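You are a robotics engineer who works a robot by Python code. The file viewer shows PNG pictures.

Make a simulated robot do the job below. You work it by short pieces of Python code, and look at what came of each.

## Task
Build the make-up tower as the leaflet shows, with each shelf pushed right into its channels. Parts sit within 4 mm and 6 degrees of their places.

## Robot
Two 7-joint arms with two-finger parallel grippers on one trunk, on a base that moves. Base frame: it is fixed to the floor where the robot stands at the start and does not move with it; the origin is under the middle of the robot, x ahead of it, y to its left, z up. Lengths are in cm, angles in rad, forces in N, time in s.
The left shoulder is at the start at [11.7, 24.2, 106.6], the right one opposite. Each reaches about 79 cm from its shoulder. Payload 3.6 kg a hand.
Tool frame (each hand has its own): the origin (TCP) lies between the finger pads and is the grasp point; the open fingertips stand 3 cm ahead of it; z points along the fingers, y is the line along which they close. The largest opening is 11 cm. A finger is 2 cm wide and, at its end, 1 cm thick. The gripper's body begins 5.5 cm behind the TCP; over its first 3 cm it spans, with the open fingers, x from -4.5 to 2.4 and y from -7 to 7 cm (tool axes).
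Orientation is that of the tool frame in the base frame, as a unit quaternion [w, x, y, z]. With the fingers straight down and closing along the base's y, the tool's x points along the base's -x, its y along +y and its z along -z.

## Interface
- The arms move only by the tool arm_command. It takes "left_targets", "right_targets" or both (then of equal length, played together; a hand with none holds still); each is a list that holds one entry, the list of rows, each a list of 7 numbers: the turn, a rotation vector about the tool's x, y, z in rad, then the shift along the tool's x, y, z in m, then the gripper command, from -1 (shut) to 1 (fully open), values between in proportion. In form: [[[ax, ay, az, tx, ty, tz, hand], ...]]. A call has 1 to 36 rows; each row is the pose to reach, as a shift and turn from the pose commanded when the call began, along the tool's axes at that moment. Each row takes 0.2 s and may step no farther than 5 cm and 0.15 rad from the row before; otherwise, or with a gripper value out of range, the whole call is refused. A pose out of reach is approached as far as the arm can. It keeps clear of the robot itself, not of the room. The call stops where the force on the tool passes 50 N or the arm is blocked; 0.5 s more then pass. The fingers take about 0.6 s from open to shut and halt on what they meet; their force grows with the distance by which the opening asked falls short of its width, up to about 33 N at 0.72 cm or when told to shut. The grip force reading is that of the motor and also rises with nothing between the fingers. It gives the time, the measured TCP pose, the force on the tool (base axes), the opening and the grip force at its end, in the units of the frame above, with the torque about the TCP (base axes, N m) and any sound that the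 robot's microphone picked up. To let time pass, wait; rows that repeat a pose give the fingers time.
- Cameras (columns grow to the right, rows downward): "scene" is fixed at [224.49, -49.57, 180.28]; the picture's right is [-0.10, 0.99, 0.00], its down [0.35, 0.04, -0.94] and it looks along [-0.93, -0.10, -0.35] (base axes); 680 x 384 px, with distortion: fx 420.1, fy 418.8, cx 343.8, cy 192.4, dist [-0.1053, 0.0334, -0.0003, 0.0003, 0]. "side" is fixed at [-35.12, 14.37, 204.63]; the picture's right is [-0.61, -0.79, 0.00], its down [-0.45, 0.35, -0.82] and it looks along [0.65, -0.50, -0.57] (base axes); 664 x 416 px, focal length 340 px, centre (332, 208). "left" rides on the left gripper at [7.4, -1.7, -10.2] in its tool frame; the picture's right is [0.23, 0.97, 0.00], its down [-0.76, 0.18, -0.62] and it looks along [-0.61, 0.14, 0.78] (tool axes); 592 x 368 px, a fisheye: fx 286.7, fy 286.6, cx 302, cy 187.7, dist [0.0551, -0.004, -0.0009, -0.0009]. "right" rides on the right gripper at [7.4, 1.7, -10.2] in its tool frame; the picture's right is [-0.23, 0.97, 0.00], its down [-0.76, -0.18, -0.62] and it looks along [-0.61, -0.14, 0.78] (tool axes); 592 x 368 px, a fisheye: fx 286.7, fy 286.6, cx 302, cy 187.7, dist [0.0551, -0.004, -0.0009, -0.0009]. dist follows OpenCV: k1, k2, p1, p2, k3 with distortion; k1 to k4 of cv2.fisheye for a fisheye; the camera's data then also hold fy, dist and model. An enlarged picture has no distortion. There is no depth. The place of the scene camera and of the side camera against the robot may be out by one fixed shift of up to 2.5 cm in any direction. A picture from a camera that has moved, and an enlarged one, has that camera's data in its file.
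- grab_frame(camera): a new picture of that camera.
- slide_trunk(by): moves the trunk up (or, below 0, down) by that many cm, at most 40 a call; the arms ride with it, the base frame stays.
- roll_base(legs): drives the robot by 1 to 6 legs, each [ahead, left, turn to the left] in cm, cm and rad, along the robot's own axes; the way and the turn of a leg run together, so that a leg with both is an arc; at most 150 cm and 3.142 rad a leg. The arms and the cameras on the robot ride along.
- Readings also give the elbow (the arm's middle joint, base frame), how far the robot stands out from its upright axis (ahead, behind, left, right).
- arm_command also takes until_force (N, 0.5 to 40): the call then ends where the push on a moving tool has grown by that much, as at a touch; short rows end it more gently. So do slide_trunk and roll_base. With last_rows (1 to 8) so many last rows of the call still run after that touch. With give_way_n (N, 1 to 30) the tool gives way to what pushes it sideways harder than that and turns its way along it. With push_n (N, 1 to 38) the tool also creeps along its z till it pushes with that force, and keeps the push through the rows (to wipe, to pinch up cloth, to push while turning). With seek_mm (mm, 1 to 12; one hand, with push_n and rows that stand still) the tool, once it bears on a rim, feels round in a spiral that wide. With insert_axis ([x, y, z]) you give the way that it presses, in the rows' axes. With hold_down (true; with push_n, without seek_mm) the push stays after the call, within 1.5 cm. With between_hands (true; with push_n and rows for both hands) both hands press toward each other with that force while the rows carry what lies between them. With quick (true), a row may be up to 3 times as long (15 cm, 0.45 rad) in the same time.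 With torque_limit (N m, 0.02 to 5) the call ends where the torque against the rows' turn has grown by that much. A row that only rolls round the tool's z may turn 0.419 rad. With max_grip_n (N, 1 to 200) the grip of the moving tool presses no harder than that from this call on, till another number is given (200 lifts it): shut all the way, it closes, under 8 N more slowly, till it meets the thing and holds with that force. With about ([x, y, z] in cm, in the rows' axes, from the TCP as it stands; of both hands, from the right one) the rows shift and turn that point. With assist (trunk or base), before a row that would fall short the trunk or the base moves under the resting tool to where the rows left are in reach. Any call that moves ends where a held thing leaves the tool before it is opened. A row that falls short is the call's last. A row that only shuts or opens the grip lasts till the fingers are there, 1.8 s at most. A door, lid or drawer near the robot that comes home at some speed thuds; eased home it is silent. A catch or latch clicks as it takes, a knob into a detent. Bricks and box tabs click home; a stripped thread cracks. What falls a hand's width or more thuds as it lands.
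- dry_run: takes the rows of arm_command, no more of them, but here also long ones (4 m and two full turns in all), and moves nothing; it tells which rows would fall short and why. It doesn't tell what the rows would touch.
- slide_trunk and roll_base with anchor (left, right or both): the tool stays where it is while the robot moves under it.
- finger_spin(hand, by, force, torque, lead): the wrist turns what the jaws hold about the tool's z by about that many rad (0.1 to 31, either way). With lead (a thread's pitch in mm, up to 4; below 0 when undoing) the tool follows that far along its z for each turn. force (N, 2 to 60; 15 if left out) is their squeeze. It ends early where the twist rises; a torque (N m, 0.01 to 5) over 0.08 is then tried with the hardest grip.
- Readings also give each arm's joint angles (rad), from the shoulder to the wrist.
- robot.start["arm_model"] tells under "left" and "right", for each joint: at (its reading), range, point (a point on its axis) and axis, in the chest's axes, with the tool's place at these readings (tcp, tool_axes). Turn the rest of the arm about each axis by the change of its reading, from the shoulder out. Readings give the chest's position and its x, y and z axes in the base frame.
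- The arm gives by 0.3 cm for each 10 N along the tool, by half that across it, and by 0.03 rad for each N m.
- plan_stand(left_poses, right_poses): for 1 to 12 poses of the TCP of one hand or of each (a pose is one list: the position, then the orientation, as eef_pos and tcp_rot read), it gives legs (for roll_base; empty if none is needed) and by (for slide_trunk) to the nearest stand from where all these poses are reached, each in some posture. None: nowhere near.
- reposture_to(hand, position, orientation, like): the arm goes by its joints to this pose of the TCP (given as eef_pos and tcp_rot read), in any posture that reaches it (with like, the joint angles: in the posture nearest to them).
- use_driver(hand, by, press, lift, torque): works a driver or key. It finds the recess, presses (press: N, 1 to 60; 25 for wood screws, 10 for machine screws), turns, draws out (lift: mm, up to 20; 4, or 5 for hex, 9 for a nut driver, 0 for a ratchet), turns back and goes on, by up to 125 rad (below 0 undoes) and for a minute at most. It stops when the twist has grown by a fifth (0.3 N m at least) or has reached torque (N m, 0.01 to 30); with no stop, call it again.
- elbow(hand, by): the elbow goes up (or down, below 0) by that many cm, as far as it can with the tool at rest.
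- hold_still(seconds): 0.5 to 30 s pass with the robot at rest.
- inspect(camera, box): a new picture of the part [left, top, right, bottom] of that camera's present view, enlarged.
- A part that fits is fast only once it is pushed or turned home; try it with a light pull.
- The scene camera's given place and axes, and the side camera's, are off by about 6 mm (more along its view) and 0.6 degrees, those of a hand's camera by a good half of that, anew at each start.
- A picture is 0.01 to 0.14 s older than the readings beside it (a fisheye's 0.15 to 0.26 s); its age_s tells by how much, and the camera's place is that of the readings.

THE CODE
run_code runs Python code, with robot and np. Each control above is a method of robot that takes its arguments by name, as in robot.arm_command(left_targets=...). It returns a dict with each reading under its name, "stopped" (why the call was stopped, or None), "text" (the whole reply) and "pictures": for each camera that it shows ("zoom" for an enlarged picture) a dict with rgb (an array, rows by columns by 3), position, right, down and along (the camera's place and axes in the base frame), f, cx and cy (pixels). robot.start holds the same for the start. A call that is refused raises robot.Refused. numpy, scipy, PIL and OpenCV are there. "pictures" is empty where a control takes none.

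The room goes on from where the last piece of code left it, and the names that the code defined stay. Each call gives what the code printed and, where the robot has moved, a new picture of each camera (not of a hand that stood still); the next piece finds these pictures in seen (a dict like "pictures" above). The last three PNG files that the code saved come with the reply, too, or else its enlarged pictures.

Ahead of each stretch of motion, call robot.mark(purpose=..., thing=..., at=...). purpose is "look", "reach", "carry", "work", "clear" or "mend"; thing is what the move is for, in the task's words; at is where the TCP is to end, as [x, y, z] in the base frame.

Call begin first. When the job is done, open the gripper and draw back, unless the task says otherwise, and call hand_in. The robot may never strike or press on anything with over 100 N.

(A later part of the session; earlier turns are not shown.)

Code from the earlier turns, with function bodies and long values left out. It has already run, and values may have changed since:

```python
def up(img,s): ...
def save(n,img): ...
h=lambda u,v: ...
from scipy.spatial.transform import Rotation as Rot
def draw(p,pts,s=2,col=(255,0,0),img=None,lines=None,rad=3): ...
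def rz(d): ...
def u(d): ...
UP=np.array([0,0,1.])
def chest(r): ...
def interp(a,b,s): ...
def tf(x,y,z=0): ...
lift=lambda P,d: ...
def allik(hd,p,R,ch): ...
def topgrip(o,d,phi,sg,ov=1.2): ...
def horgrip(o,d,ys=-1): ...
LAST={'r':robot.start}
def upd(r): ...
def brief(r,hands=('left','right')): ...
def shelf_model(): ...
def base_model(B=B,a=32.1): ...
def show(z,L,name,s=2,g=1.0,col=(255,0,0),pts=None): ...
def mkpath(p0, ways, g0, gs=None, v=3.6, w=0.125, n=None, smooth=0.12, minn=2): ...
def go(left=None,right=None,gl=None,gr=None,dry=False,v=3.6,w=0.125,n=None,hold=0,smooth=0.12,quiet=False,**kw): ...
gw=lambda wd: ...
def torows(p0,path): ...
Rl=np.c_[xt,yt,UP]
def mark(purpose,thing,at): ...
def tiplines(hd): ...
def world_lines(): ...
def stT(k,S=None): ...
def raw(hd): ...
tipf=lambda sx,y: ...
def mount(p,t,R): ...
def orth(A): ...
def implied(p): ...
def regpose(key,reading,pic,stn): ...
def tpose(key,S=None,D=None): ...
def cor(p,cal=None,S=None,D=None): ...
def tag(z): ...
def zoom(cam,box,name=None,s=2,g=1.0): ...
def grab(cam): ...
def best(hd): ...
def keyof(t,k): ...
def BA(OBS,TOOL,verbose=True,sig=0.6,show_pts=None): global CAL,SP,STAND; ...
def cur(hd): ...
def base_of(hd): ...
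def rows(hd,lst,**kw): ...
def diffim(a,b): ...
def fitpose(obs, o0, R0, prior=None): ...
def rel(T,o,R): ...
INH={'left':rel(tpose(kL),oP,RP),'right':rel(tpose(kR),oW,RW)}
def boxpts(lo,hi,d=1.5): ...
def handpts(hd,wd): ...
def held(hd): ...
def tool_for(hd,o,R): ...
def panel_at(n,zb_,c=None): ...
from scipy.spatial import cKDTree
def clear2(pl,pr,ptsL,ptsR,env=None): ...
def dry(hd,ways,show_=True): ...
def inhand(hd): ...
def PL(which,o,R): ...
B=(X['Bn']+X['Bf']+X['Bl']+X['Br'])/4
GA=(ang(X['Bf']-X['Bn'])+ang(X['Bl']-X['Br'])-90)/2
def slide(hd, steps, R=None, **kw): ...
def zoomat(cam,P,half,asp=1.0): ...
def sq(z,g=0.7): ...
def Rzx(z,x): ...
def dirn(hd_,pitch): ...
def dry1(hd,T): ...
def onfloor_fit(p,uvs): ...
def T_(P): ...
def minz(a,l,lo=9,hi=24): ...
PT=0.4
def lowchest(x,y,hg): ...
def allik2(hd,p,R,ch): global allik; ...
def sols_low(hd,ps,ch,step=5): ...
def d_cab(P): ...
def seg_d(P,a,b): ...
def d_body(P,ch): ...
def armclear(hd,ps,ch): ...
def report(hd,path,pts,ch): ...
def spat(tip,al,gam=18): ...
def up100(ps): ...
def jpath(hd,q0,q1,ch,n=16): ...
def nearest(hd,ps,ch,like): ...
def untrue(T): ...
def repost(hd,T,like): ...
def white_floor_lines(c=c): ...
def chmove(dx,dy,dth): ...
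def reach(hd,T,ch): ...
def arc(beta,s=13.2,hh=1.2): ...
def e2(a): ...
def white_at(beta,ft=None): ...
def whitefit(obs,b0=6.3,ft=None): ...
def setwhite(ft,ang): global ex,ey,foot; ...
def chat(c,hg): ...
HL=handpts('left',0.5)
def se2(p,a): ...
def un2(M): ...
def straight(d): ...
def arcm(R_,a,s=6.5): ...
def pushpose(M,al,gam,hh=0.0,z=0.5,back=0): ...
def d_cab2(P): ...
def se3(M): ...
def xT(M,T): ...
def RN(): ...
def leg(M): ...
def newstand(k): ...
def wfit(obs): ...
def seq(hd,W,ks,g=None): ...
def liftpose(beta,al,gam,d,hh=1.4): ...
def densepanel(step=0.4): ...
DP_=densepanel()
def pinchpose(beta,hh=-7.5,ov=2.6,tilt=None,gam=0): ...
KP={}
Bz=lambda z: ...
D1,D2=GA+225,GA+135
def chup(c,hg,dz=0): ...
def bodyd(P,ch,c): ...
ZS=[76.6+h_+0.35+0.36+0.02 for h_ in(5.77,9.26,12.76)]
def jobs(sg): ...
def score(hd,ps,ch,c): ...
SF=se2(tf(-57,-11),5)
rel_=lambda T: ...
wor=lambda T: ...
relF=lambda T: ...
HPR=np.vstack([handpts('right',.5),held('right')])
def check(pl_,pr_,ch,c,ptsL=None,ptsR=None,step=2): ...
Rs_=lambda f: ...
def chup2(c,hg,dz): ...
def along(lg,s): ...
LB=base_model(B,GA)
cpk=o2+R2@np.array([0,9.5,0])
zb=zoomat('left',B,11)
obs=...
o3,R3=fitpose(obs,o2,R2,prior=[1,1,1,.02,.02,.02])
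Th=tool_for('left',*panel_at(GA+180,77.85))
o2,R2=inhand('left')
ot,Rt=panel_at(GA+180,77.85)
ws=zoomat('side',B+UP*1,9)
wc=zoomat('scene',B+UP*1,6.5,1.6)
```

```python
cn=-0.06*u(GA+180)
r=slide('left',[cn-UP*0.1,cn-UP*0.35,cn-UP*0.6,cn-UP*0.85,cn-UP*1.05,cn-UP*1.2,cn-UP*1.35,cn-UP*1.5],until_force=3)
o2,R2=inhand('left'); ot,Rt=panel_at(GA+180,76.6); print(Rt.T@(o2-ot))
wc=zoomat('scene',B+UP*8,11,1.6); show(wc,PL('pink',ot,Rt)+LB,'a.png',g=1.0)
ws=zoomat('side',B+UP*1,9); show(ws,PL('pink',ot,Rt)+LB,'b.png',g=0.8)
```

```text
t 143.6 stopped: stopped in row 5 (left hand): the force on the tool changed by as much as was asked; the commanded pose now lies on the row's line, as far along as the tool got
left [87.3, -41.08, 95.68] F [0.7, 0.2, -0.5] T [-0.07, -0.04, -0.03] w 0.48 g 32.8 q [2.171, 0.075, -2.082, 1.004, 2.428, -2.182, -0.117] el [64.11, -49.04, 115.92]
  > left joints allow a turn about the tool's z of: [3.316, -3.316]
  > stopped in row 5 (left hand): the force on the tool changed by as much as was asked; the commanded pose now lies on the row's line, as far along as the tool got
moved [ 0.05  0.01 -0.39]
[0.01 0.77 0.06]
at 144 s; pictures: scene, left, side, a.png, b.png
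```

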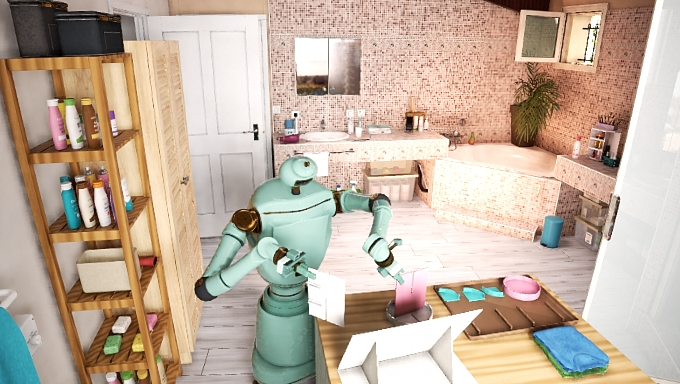

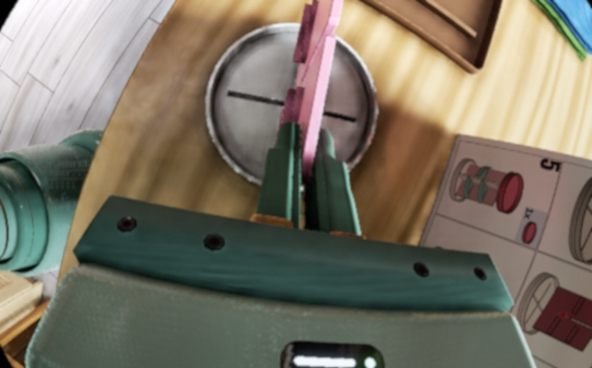

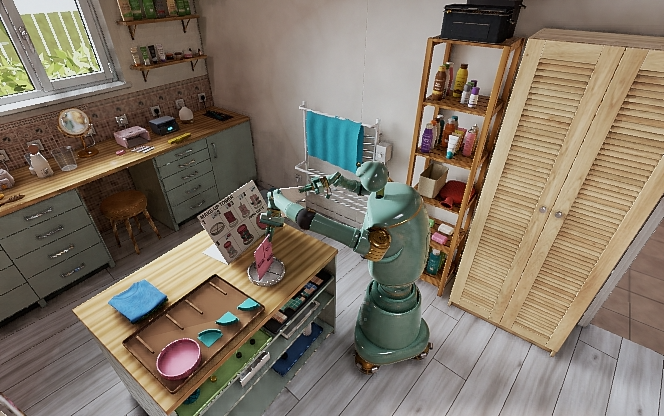

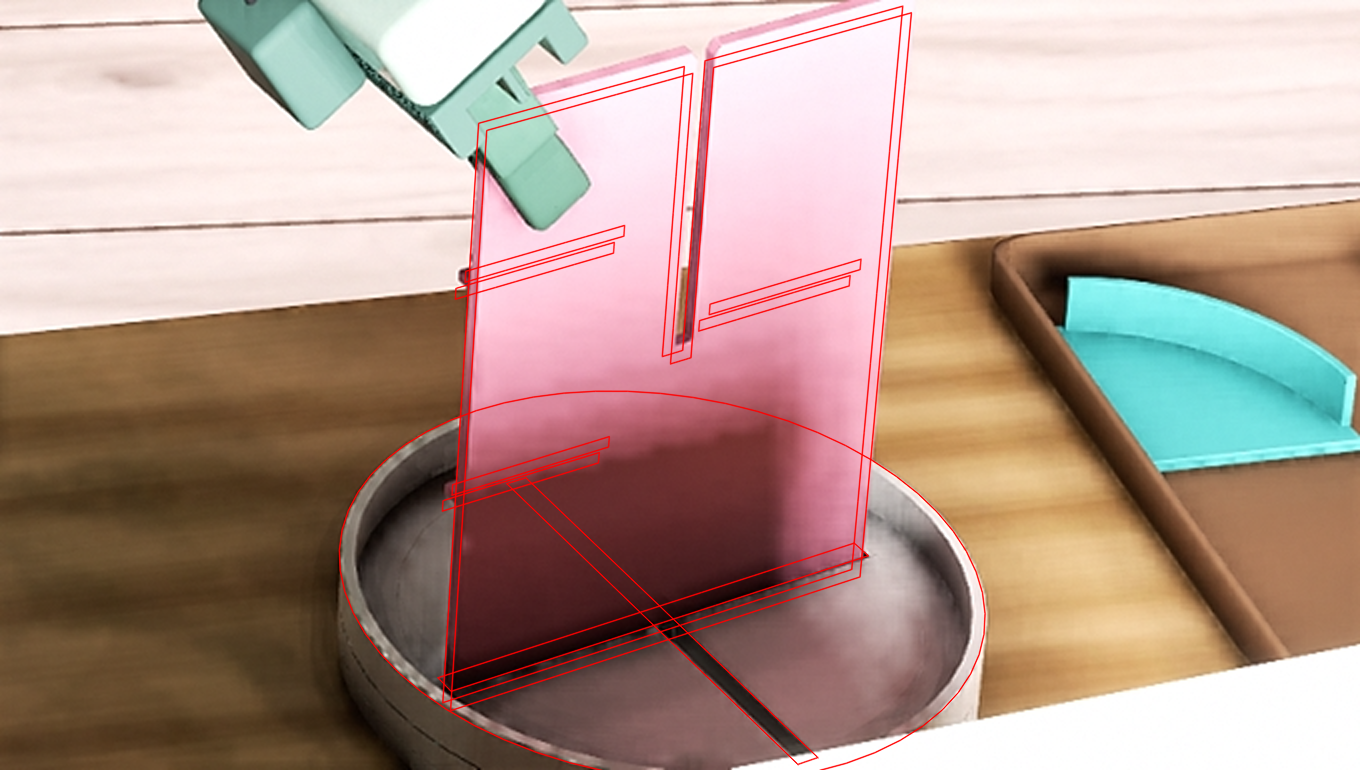

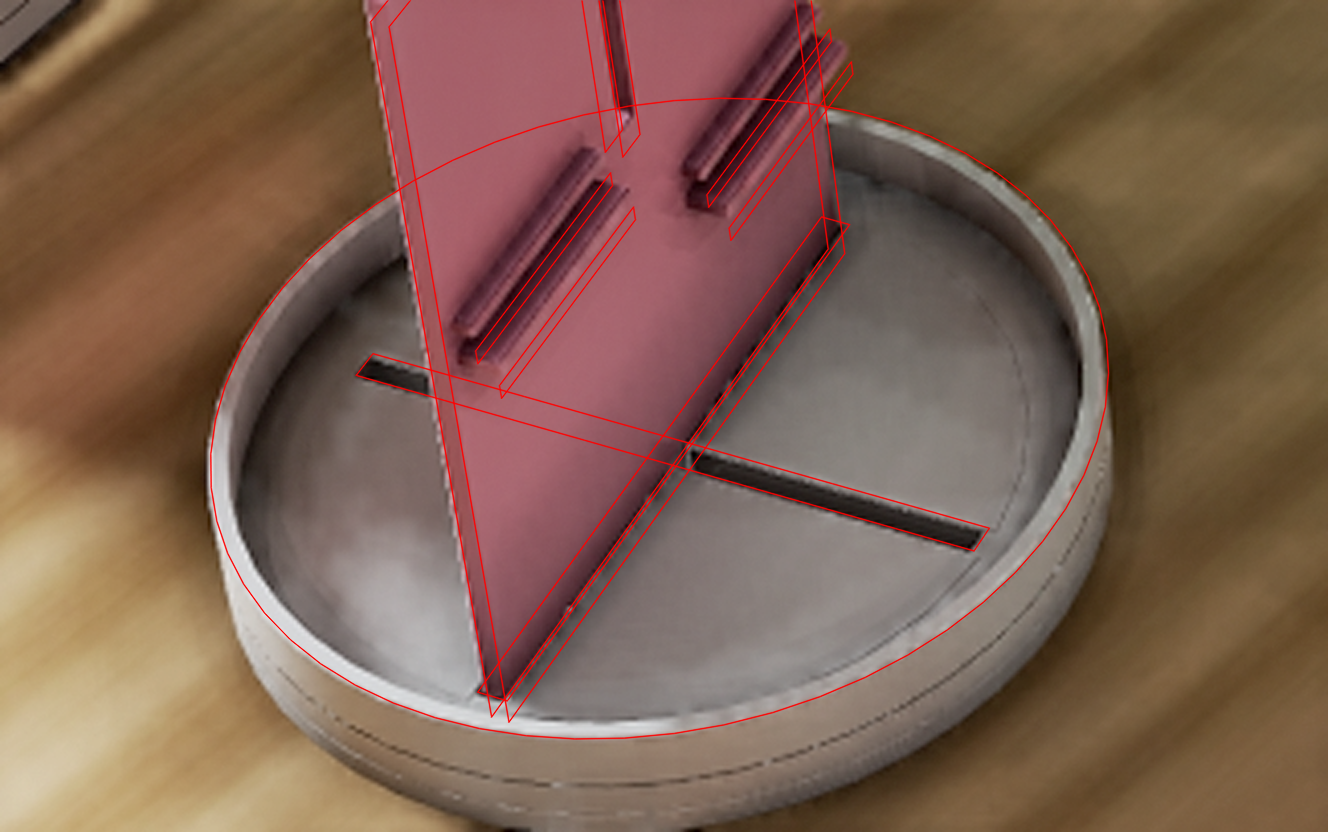

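```python
def pair(cam,P1,P2,half,name,g=0.8,L=None):
    a=zoomat(cam,P1,half); b=zoomat(cam,P2,half); ims=[]
    for z in(a,b):
        H_,W_=z['rgb'].shape[:2]; im=z['rgb']; im=(255*(im/255.)**g).astype(np.uint8); im=up(im,2)
        if L: im=draw(cor(z),None,2,img=im,lines=L,col=(255,255,0))
        ims.append(im[:,W_-min(W_,H_):W_+min(W_,H_)])
    save(name,np.hstack(ims)); return a,b
e1=B+u(GA+270)*7.14; e2_=B+u(GA+90)*7.14
pair('scene',e1,e2_,1.5,'a.png',0.6); pair('side',e1,e2_,1.5,'b.png',0.7)
zb=zoomat('left',B+u(GA+90)*3,6); show(zb,[],'c.png',g=0.7)
```

```text
at 144 s; pictures: a.png, b.png, c.png
```

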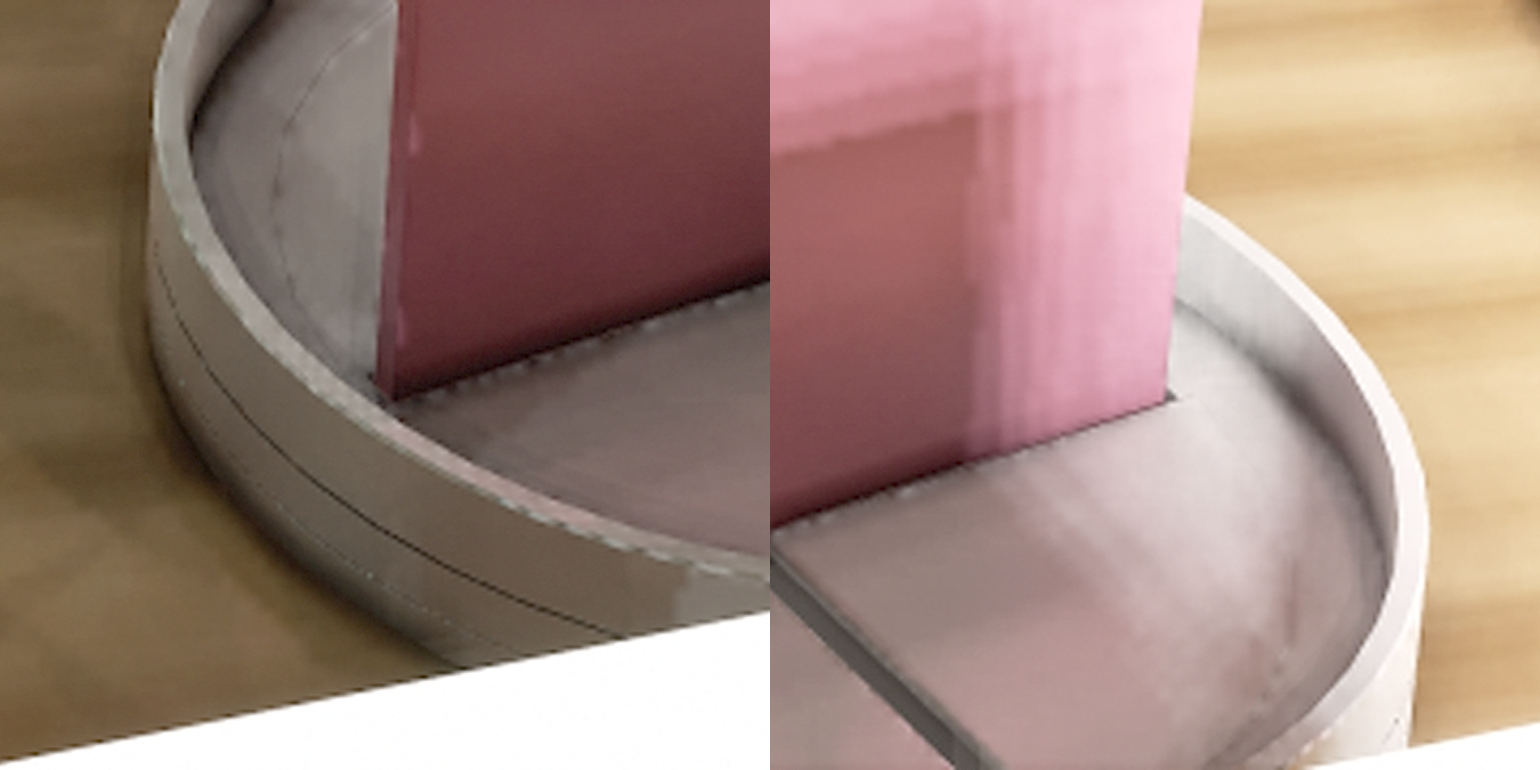

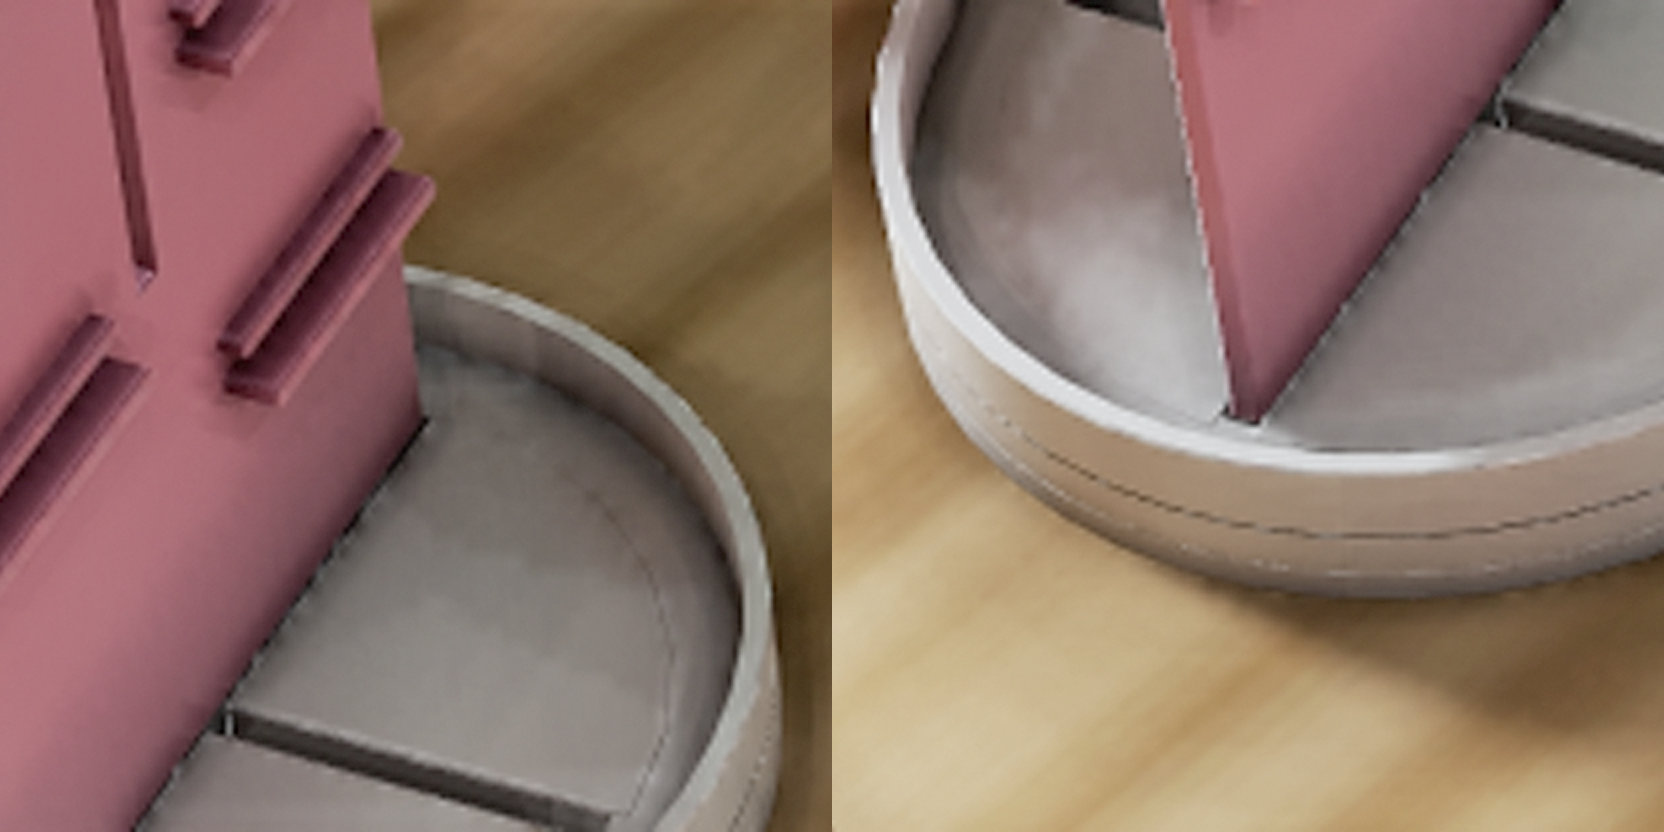

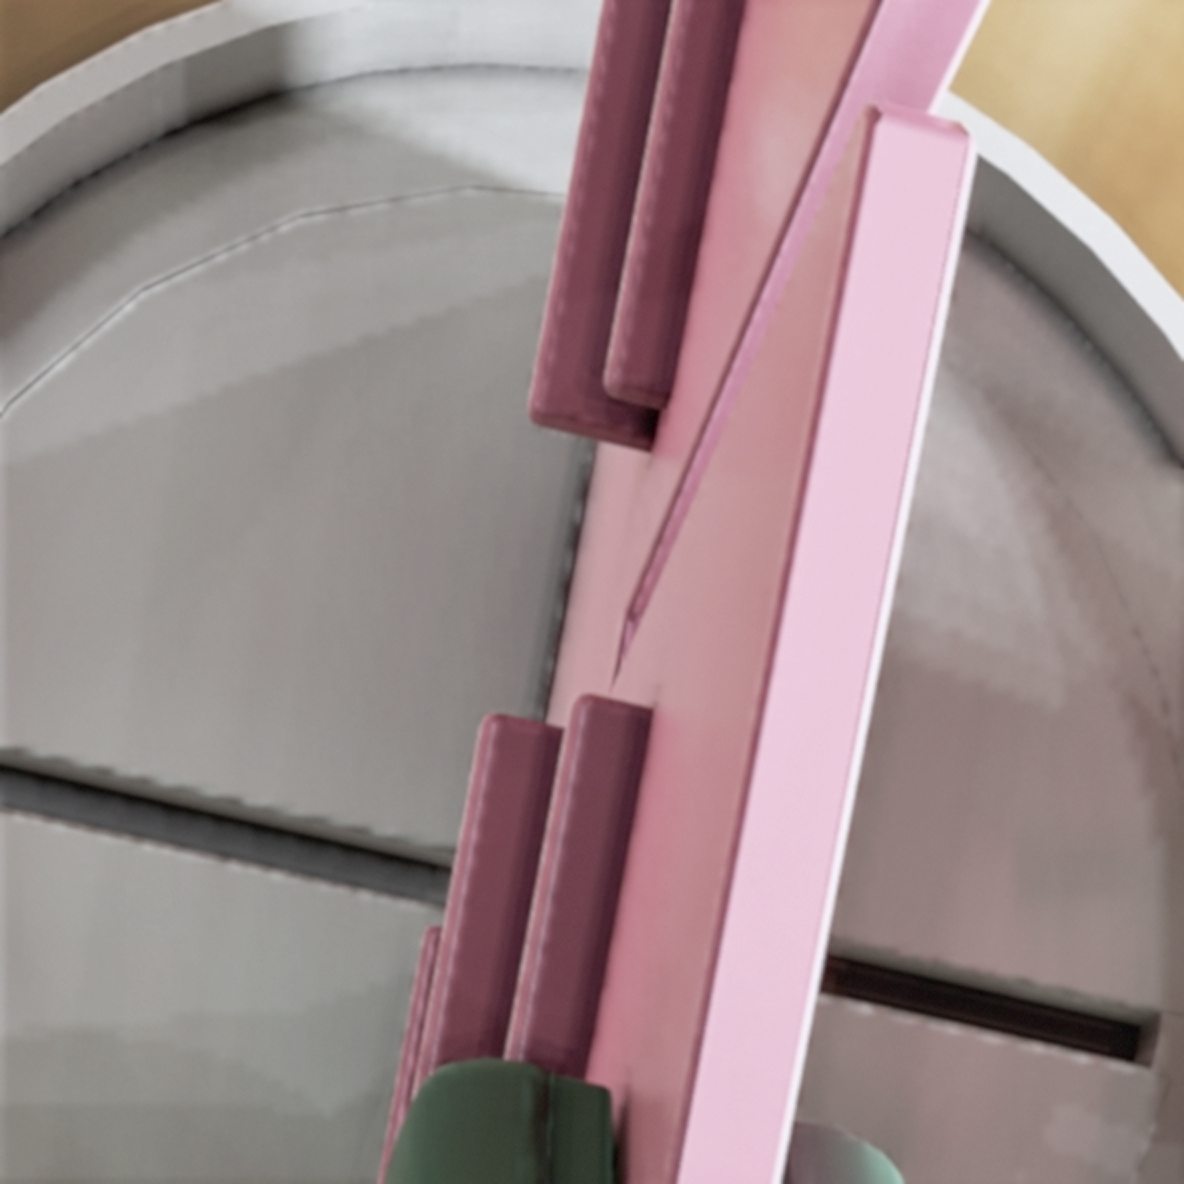

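```python
F0=np.array([0,0,-1.45]); TL=best('left'); o2,R2=inhand('left'); com=o2+R2@np.array([0.2,9.3,0]); T0=np.cross((com-TL[0])/100,F0); print(T0)
mark('work','pink panel',tool_for('left',*panel_at(GA+180,76.6))[0])
r=slide('left',[-UP*0.1,-UP*0.2,-UP*0.2,-UP*0.2,-UP*0.2])
def contact(r,hd,F0,T0,Rp):
    F=np.array(r[hd+'_wrist_force'])-F0; Tq=np.array(r[hd+'_torque'])-T0; print('F (panel axes)',Rp.T@F,'T',Rp.T@Tq); return F,Tq
F,Tq=contact(r,'left',F0,T0,Rt); print(Rt.T@(TL[0]-ot))
o2,R2=inhand('left'); print(Rt.T@(o2-ot))
```

```text
[-0.08 -0.05 -0.  ]
t 144.6 stopped: None
left [87.34, -40.89, 95.49] F [1.0, 0.8, -2.0] T [-0.07, -0.07, -0.05] w 0.48 g 32.6 q [2.169, 0.077, -2.082, 1.011, 2.423, -2.178, -0.115] el [64.23, -49.12, 115.48]
  > left joints allow a turn about the tool's z of: [3.316, -3.316]
moved [ 0.03  0.04 -0.15]
F (panel axes) [-0.15 -0.55 -1.27] T [ 0.02 -0.05  0.  ]
[ 6.72 19.07 -0.19]
[-0.03  0.62 -0.03]
at 145 s; pictures: scene, side
```

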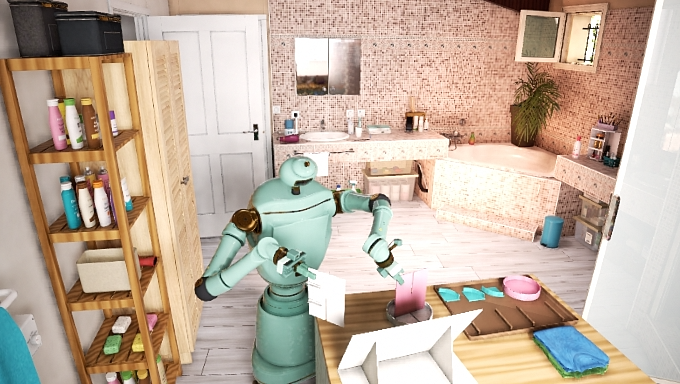

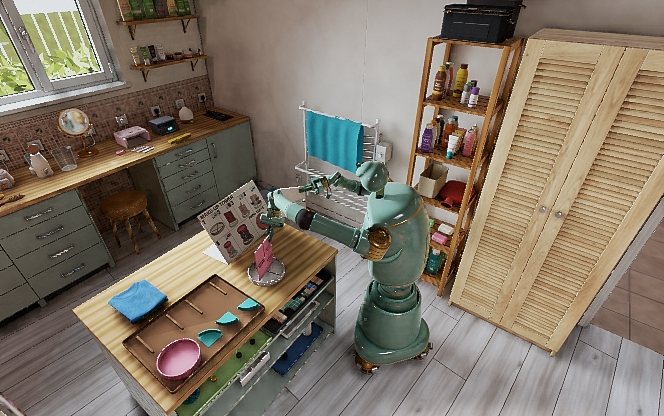

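```python
r=slide('left',[-UP*d for d in(0.2,0.4,0.55,0.7,0.8,0.9)],until_force=5)
o2,R2=inhand('left'); print(Rt.T@(o2-ot))
wc=zoomat('scene',B+UP*8,11,1.6); show(wc,PL('pink',ot,Rt)+LB,'a.png',g=1.0)
```

```text
t 146.3 stopped: stopped in row 6 (left hand): the force on the tool changed by as much as was asked; the commanded pose now lies on the row's line, as far along as the tool got
left [87.17, -40.79, 94.93] F [0.3, 0.6, -0.3] T [0.0, -0.02, -0.01] w 0.48 g 32.9 q [2.161, 0.079, -2.084, 1.016, 2.409, -2.169, -0.112] el [64.47, -48.92, 115.29]
  > left joints allow a turn about the tool's z of: [3.316, -3.316]
  > stopped in row 6 (left hand): the force on the tool changed by as much as was asked; the commanded pose now lies on the row's line, as far along as the tool got
moved [-0.03  0.1  -0.6 ]
[-0.17  0.03 -0.06]
at 146 s; pictures: scene, left, side, a.png
```

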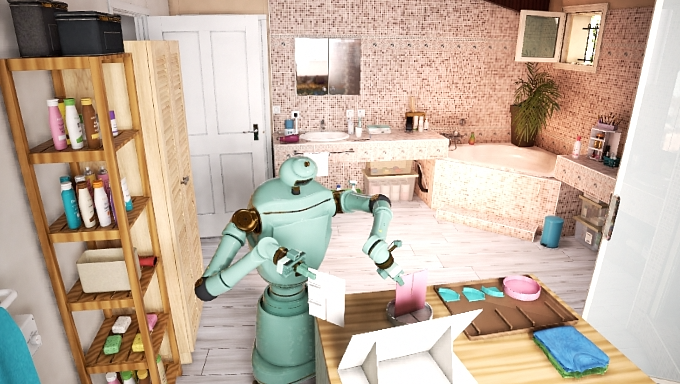

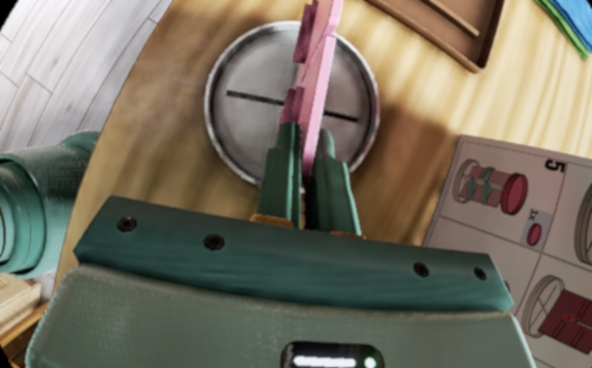

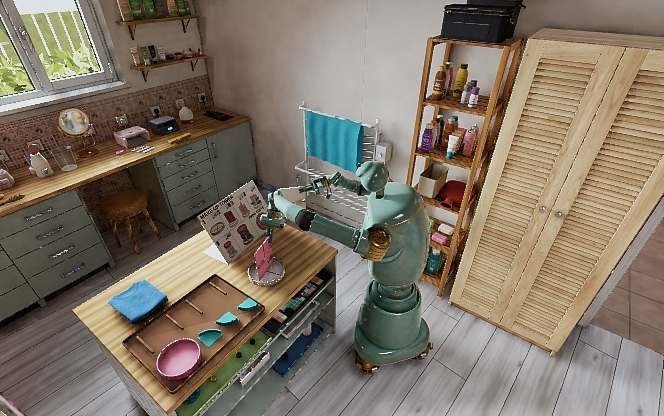

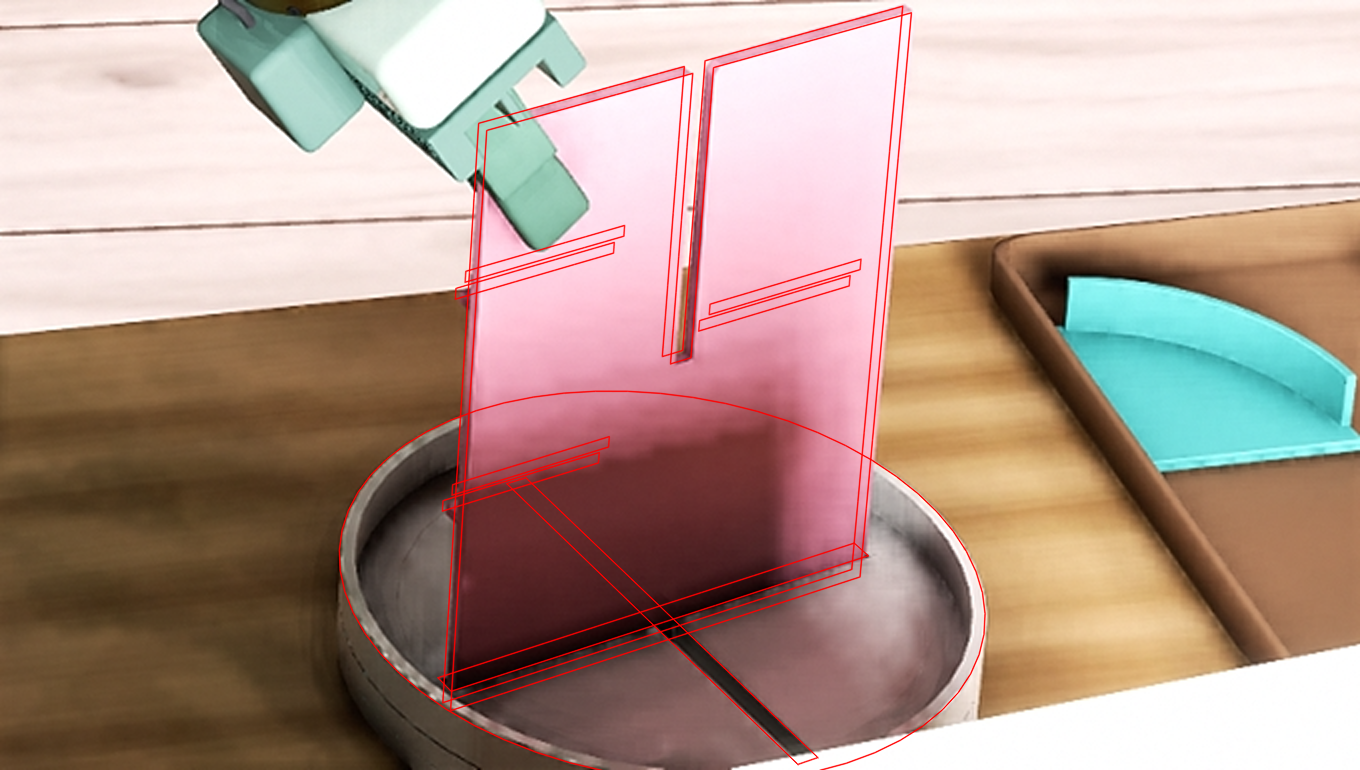

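```python
SHn={1:(np.array([73.7,-20.3,76.9])-0.42*u(151.6),151.6),2:(np.array([72.3,-9.38,76.9])-0.42*u(151.6),151.6),3:(np.array([60.46,4.38,76.9])-0.42*u(331.6),331.6)}
def bestq(hd,T,ch,br=-1):
    s=allik(hd,*T,ch)
    if s is None: return None
    Q,mg,el=s; m=np.where(Q[...,5]*br>0,mg,-9); i=np.unravel_index(m.argmax(),m.shape); return round(float(m[i]),2),Q[i].round(1)
for hg,cx,cy in[(5,-57,-11)]:
    c=tf(cx,cy); ch=chup(c,hg); Ho=Bz(92)+u(D1)*17
    for sg in(1,-1):
        print('sg',sg)
        for i in(1,2,3):
            for phi in((26,-26,0) if i!=2 else(0,)): print('  pick',i,phi,bestq('left',topgrip(*SHn[i],phi,sg),ch))
        for phi in(26,-26): print('  handover',phi,bestq('left',topgrip(Ho,D1,phi,sg),ch))
        print('  top',bestq('left',topgrip(Bz(ZS[2]),D1,0,sg),ch),'mid',bestq('left',topgrip(Bz(ZS[1]),D2,0,sg,.9),ch))
    for ys in(1,-1): print('right',ys,bestq('right',horgrip(Ho,D1,ys),ch),bestq('right',horgrip(Ho+u(D1)*5,D1,ys),ch),bestq('right',horgrip(Bz(ZS[0]),D1,ys),ch))
    print('white',[bestq('right',T,ch) for T in KP['white'][1]])
```

```text
sg 1
  pick 1 26 (0.25, array([-0.4,  1.6,  0.4,  2.3,  1.9, -1.6,  2.6]))
  pick 1 -26 (0.49, array([-0.3,  1.7,  0.3,  2. ,  2. , -1.5,  1.5]))
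  pick 1 0 (0.35, array([ 0.1,  1.6, -0.1,  2.2,  1.9, -1.6,  2.1]))
  pick 2 0 (0.63, array([ 1.7,  1.7, -1.6,  1.9,  2. , -1.6,  1.7]))
  pick 3 26 (0.85, array([ 0. ,  1.4,  0.2,  1.4,  2. , -1.8, -1.3]))
  pick 3 -26 (0.75, array([ 1.7,  1.7, -1.7,  1.8,  2. , -1.6, -2.1]))
  pick 3 0 (0.84, array([-0.2,  1.4,  0.5,  1.6,  2. , -1.9, -1.6]))
  handover 26 (0.45, array([ 1.9,  0.2, -1.4,  1.6,  2.4, -2.1, -0.8]))
  handover -26 (0.43, array([ 2.1,  0.3, -1.6,  1.9,  2.4, -1.9, -1.7]))
  top (0.49, array([ 2.1,  0.6, -1.7,  1.8,  2.4, -1.9, -1.7])) mid (0.28, array([-0.6,  2.3,  0.8,  2.1,  2.3, -1.4,  2.7]))
sg -1
  pick 1 26 (0.25, array([-0.4,  1.6,  0.4,  2.3,  1.9, -1.6, -0.5]))
  pick 1 -26 (0.49, array([-0.3,  1.7,  0.3,  2. ,  2. , -1.5, -1.7]))
  pick 1 0 (0.35, array([ 0.1,  1.6, -0.1,  2.2,  1.9, -1.6, -1.1]))
  pick 2 0 (0.63, array([ 1.7,  1.7, -1.6,  1.9,  2. , -1.6, -1.5]))
  pick 3 26 (0.85, array([ 0. ,  1.4,  0.2,  1.4,  2. , -1.8,  1.8]))
  pick 3 -26 (0.75, array([ 1.7,  1.7, -1.7,  1.8,  2. , -1.6,  1. ]))
  pick 3 0 (0.84, array([-0.2,  1.4,  0.5,  1.6,  2. , -1.9,  1.5]))
  handover 26 (0.45, array([ 1.9,  0.2, -1.4,  1.6,  2.4, -2.1,  2.3]))
  handover -26 (0.43, array([ 2.1,  0.3, -1.6,  1.9,  2.4, -1.9,  1.4]))
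  top (0.49, array([ 2.1,  0.6, -1.7,  1.8,  2.4, -1.9,  1.5])) mid (0.41, array([ 1.5,  0.9, -1. ,  2.1,  2.4, -2.4,  0.1]))
right 1 (0.27, array([ 2. ,  0.8, -2.2,  2.2, -1.3, -0.6, -1.8])) (0.21, array([-0.9,  2.3,  0.5,  2.3, -1.4, -0.9, -1.6])) (0.61, array([ 1.5,  0.3, -1.9,  1.7, -1.2, -0.5, -2. ]))
right -1 (0.27, array([ 2. ,  0.8, -2.2,  2.2, -1.3, -0.6,  1.3])) (0.21, array([-0.9,  2.3,  0.5,  2.3, -1.4, -0.9,  1.6])) (0.61, array([ 1.5,  0.3, -1.9,  1.7, -1.2, -0.5,  1.2]))
white [(0.25, array([ 1.4, -0.1, -1.6,  1.8,  0.4, -1.9,  2. ])), (0.23, array([ 1.9, -0.2, -1.6,  1.9,  0.9, -1.9,  2.2])), (0.27, array([ 2.4, -0.1, -1.6,  1.8,  1.2, -1.7,  2.2]))]
at 146 s; pictures: none, as the robot has not moved
```

```python
Rn=RN(); TL=best('left'); toP=Rn@np.linalg.inv(SF)
Hov=lift(topgrip(*SHn[1],26,-1),19); HovP=xT(toP,Hov)
w0=(TL[0]-0.0*TL[1][:,2],TL[1]); w1=(TL[0]-4*TL[1][:,2]+UP*2,TL[1]); w2=(interp(w1,HovP,.4)[0]*[1,1,0]+UP*103.5,interp(w1,HovP,.35)[1])
pl_=[(TL[0],TL[1],gw(3.0))]+mkpath(TL,[w1,w2,HovP],gw(3.0),None,3.6,0.11,16)
PKW=ot+DP_@Rt.T; tP=cKDTree(PKW)
print([round(tP.query(p+handpts('left',3)@R.T)[0].min(),1) for p,R,_ in pl_])
rw=torows(TL,pl_); t_=robot.dry_run(left_targets=[rw])['text']; print(t_)
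if 'every row' in t_:
    mark('clear','pink panel',HovP[0]); r=rows('left',rw); brief(r,('left',))
    wc=zoomat('scene',B+UP*8,11,1.6); show(wc,PL('pink',ot,Rt)+LB,'a.png',g=1.0)
    ws=zoomat('side',B+UP*8,13); show(ws,PL('pink',ot,Rt)+LB,'b.png',g=0.8)
```

```text
[np.float64(1.2), np.float64(1.3), np.float64(1.3), np.float64(1.0), np.float64(2.2), np.float64(3.3), np.float64(5.4), np.float64(7.8), np.float64(10.0), np.float64(12.2), np.float64(14.5), np.float64(16.8), np.float64(19.2), np.float64(21.4), np.float64(23.4), np.float64(24.8), np.float64(25.3)]
every row is in reach
t 150.4 stopped: None
left [52.28, -39.76, 99.56] F [0.7, -0.3, -0.3] T [0.0, -0.02, -0.05] w 2.96 g 0.0 q [2.709, 1.501, -2.04, 2.204, 2.737, -2.354, -0.096] el [24.95, -40.73, 109.5]
  > left joints allow a turn about the tool's z of: [2.967, -3.142]
at 150 s; pictures: scene, left, side, a.png, b.png
```

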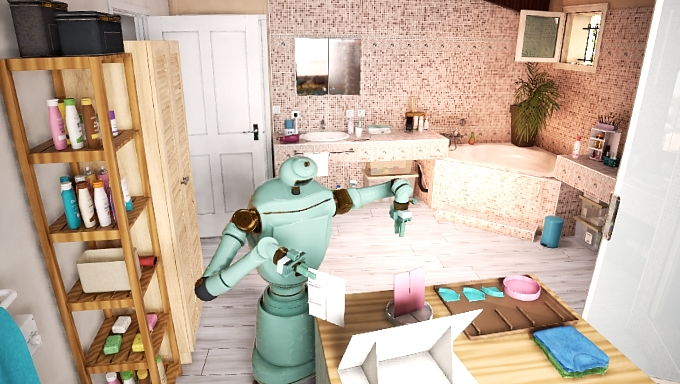

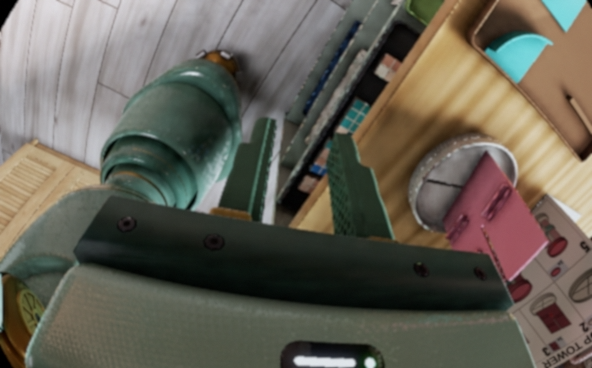

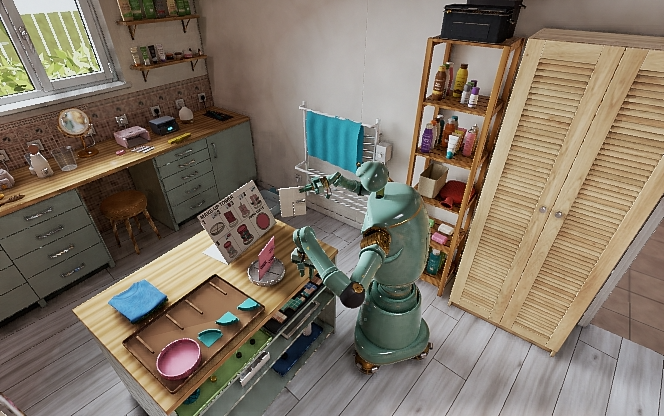

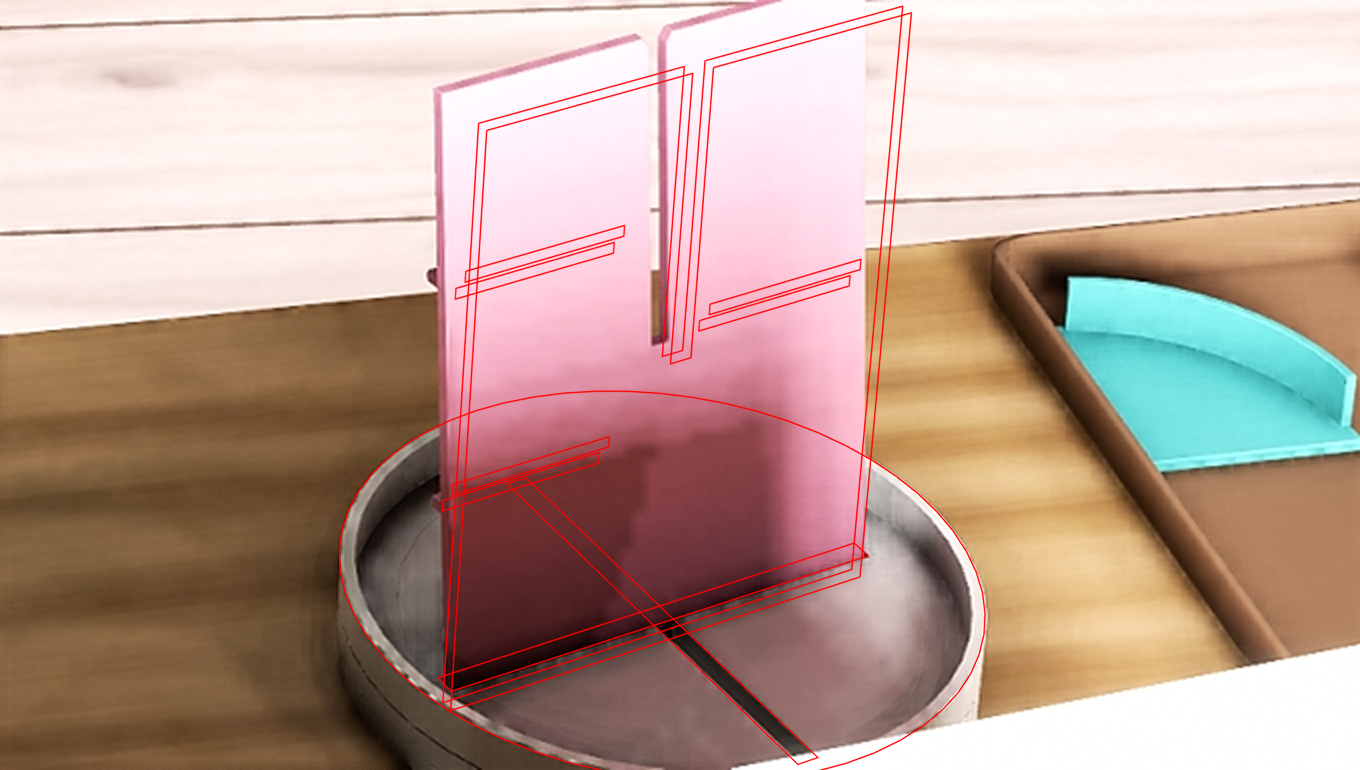

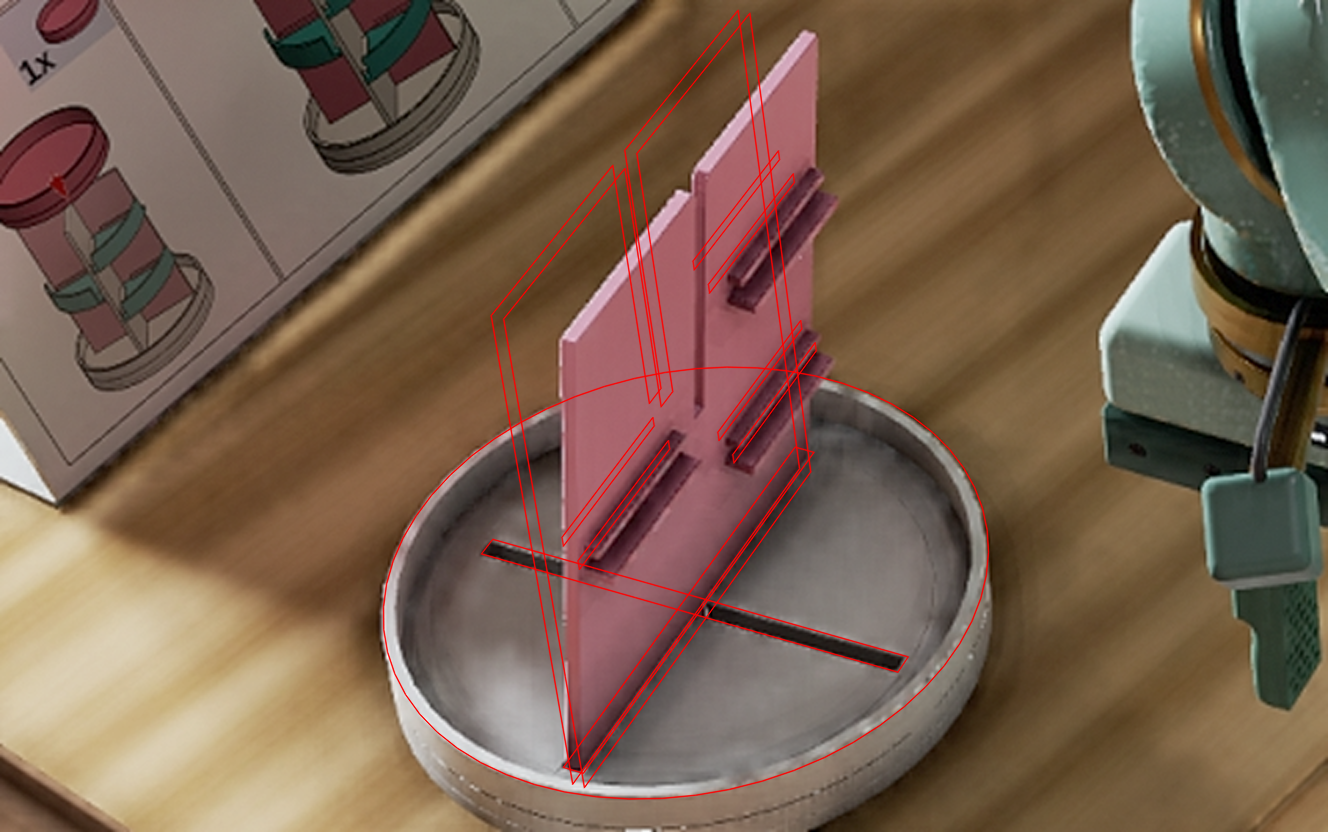

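```python
SF=se2(tf(-57.5,-10),5); Rn=RN(); lg=leg(np.linalg.inv(Rn)@SF); print(lg)
TL=best('left'); TR=best('right'); PA=TL[0]+HL@TL[1].T; PB=TR[0]+HPR@TR[1].T
for s in np.linspace(0,1,6):
    M=Rn@along(lg,s)@np.linalg.inv(Rn); t,Rm=se3(M); tt=lambda P:((P@Rm.T+t-B)@Rl)
    print(round(s,1),'centre',tt(un2(Rn)[0])[:2].round(0),'white xt max',tt(PB)[:,0].max().round(0),'to pink',tP.query(PA@Rm.T+t)[0].min().round(0),tP.query(PB@Rm.T+t)[0].min().round(0))
mark('carry','white panel',xT(SF@np.linalg.inv(Rn),TR)[0])
r=upd(robot.roll_base(legs=[lg])); brief(r); print(r['robot x, y, heading'],((un2(RN())[0]-B)@Rl)[:2],un2(RN())[1]); newstand(8); chF=chest(LAST['r']); cF=un2(RN())[0]
wc=zoomat('scene',B+UP*9,11,1.6); show(wc,LB,'a.png',g=1.0)
ws=zoomat('side',B+UP*8,13); show(ws,LB,'b.png',g=0.8)
zb=zoomat('left',B+UP*10,14); show(zb,LB,'c.png',g=0.8)
```

```text
[-1.9539111875377062, 36.136274336382996, -0.5867335374002837]
0.0 centre [-52. -45.] white xt max 16.0 to pink 25.0 27.0
0.2 centre [-55. -39.] white xt max 15.0 to pink 22.0 27.0
0.4 centre [-57. -32.] white xt max 13.0 to pink 20.0 28.0
0.6 centre [-58. -24.] white xt max 12.0 to pink 17.0 28.0
0.8 centre [-58. -17.] white xt max 10.0 to pink 15.0 28.0
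1.0 centre [-58. -10.] white xt max 8.0 to pink 14.0 28.0
t 153.2 stopped: None
left [67.44, -20.31, 99.37] F [0.0, 0.1, -0.4] T [-0.02, 0.01, -0.01] w 2.96 g 0.2 q [2.707, 1.499, -2.04, 2.204, 2.737, -2.354, -0.094] el [44.06, -5.59, 109.96]
right [89.78, -74.9, 104.06] F [-0.6, -0.1, -0.7] T [-0.05, 0.05, 0.01] w 0.44 g 33.1 q [0.981, 0.805, -0.487, 2.356, 0.939, -1.281, 0.991] el [63.49, -105.71, 91.69]
[32.33, -61.96, 0.066] [-56.67 -11.13] 3.7815214478634327
at 153 s; pictures: scene, right, left, side, a.png, b.png, c.png
```

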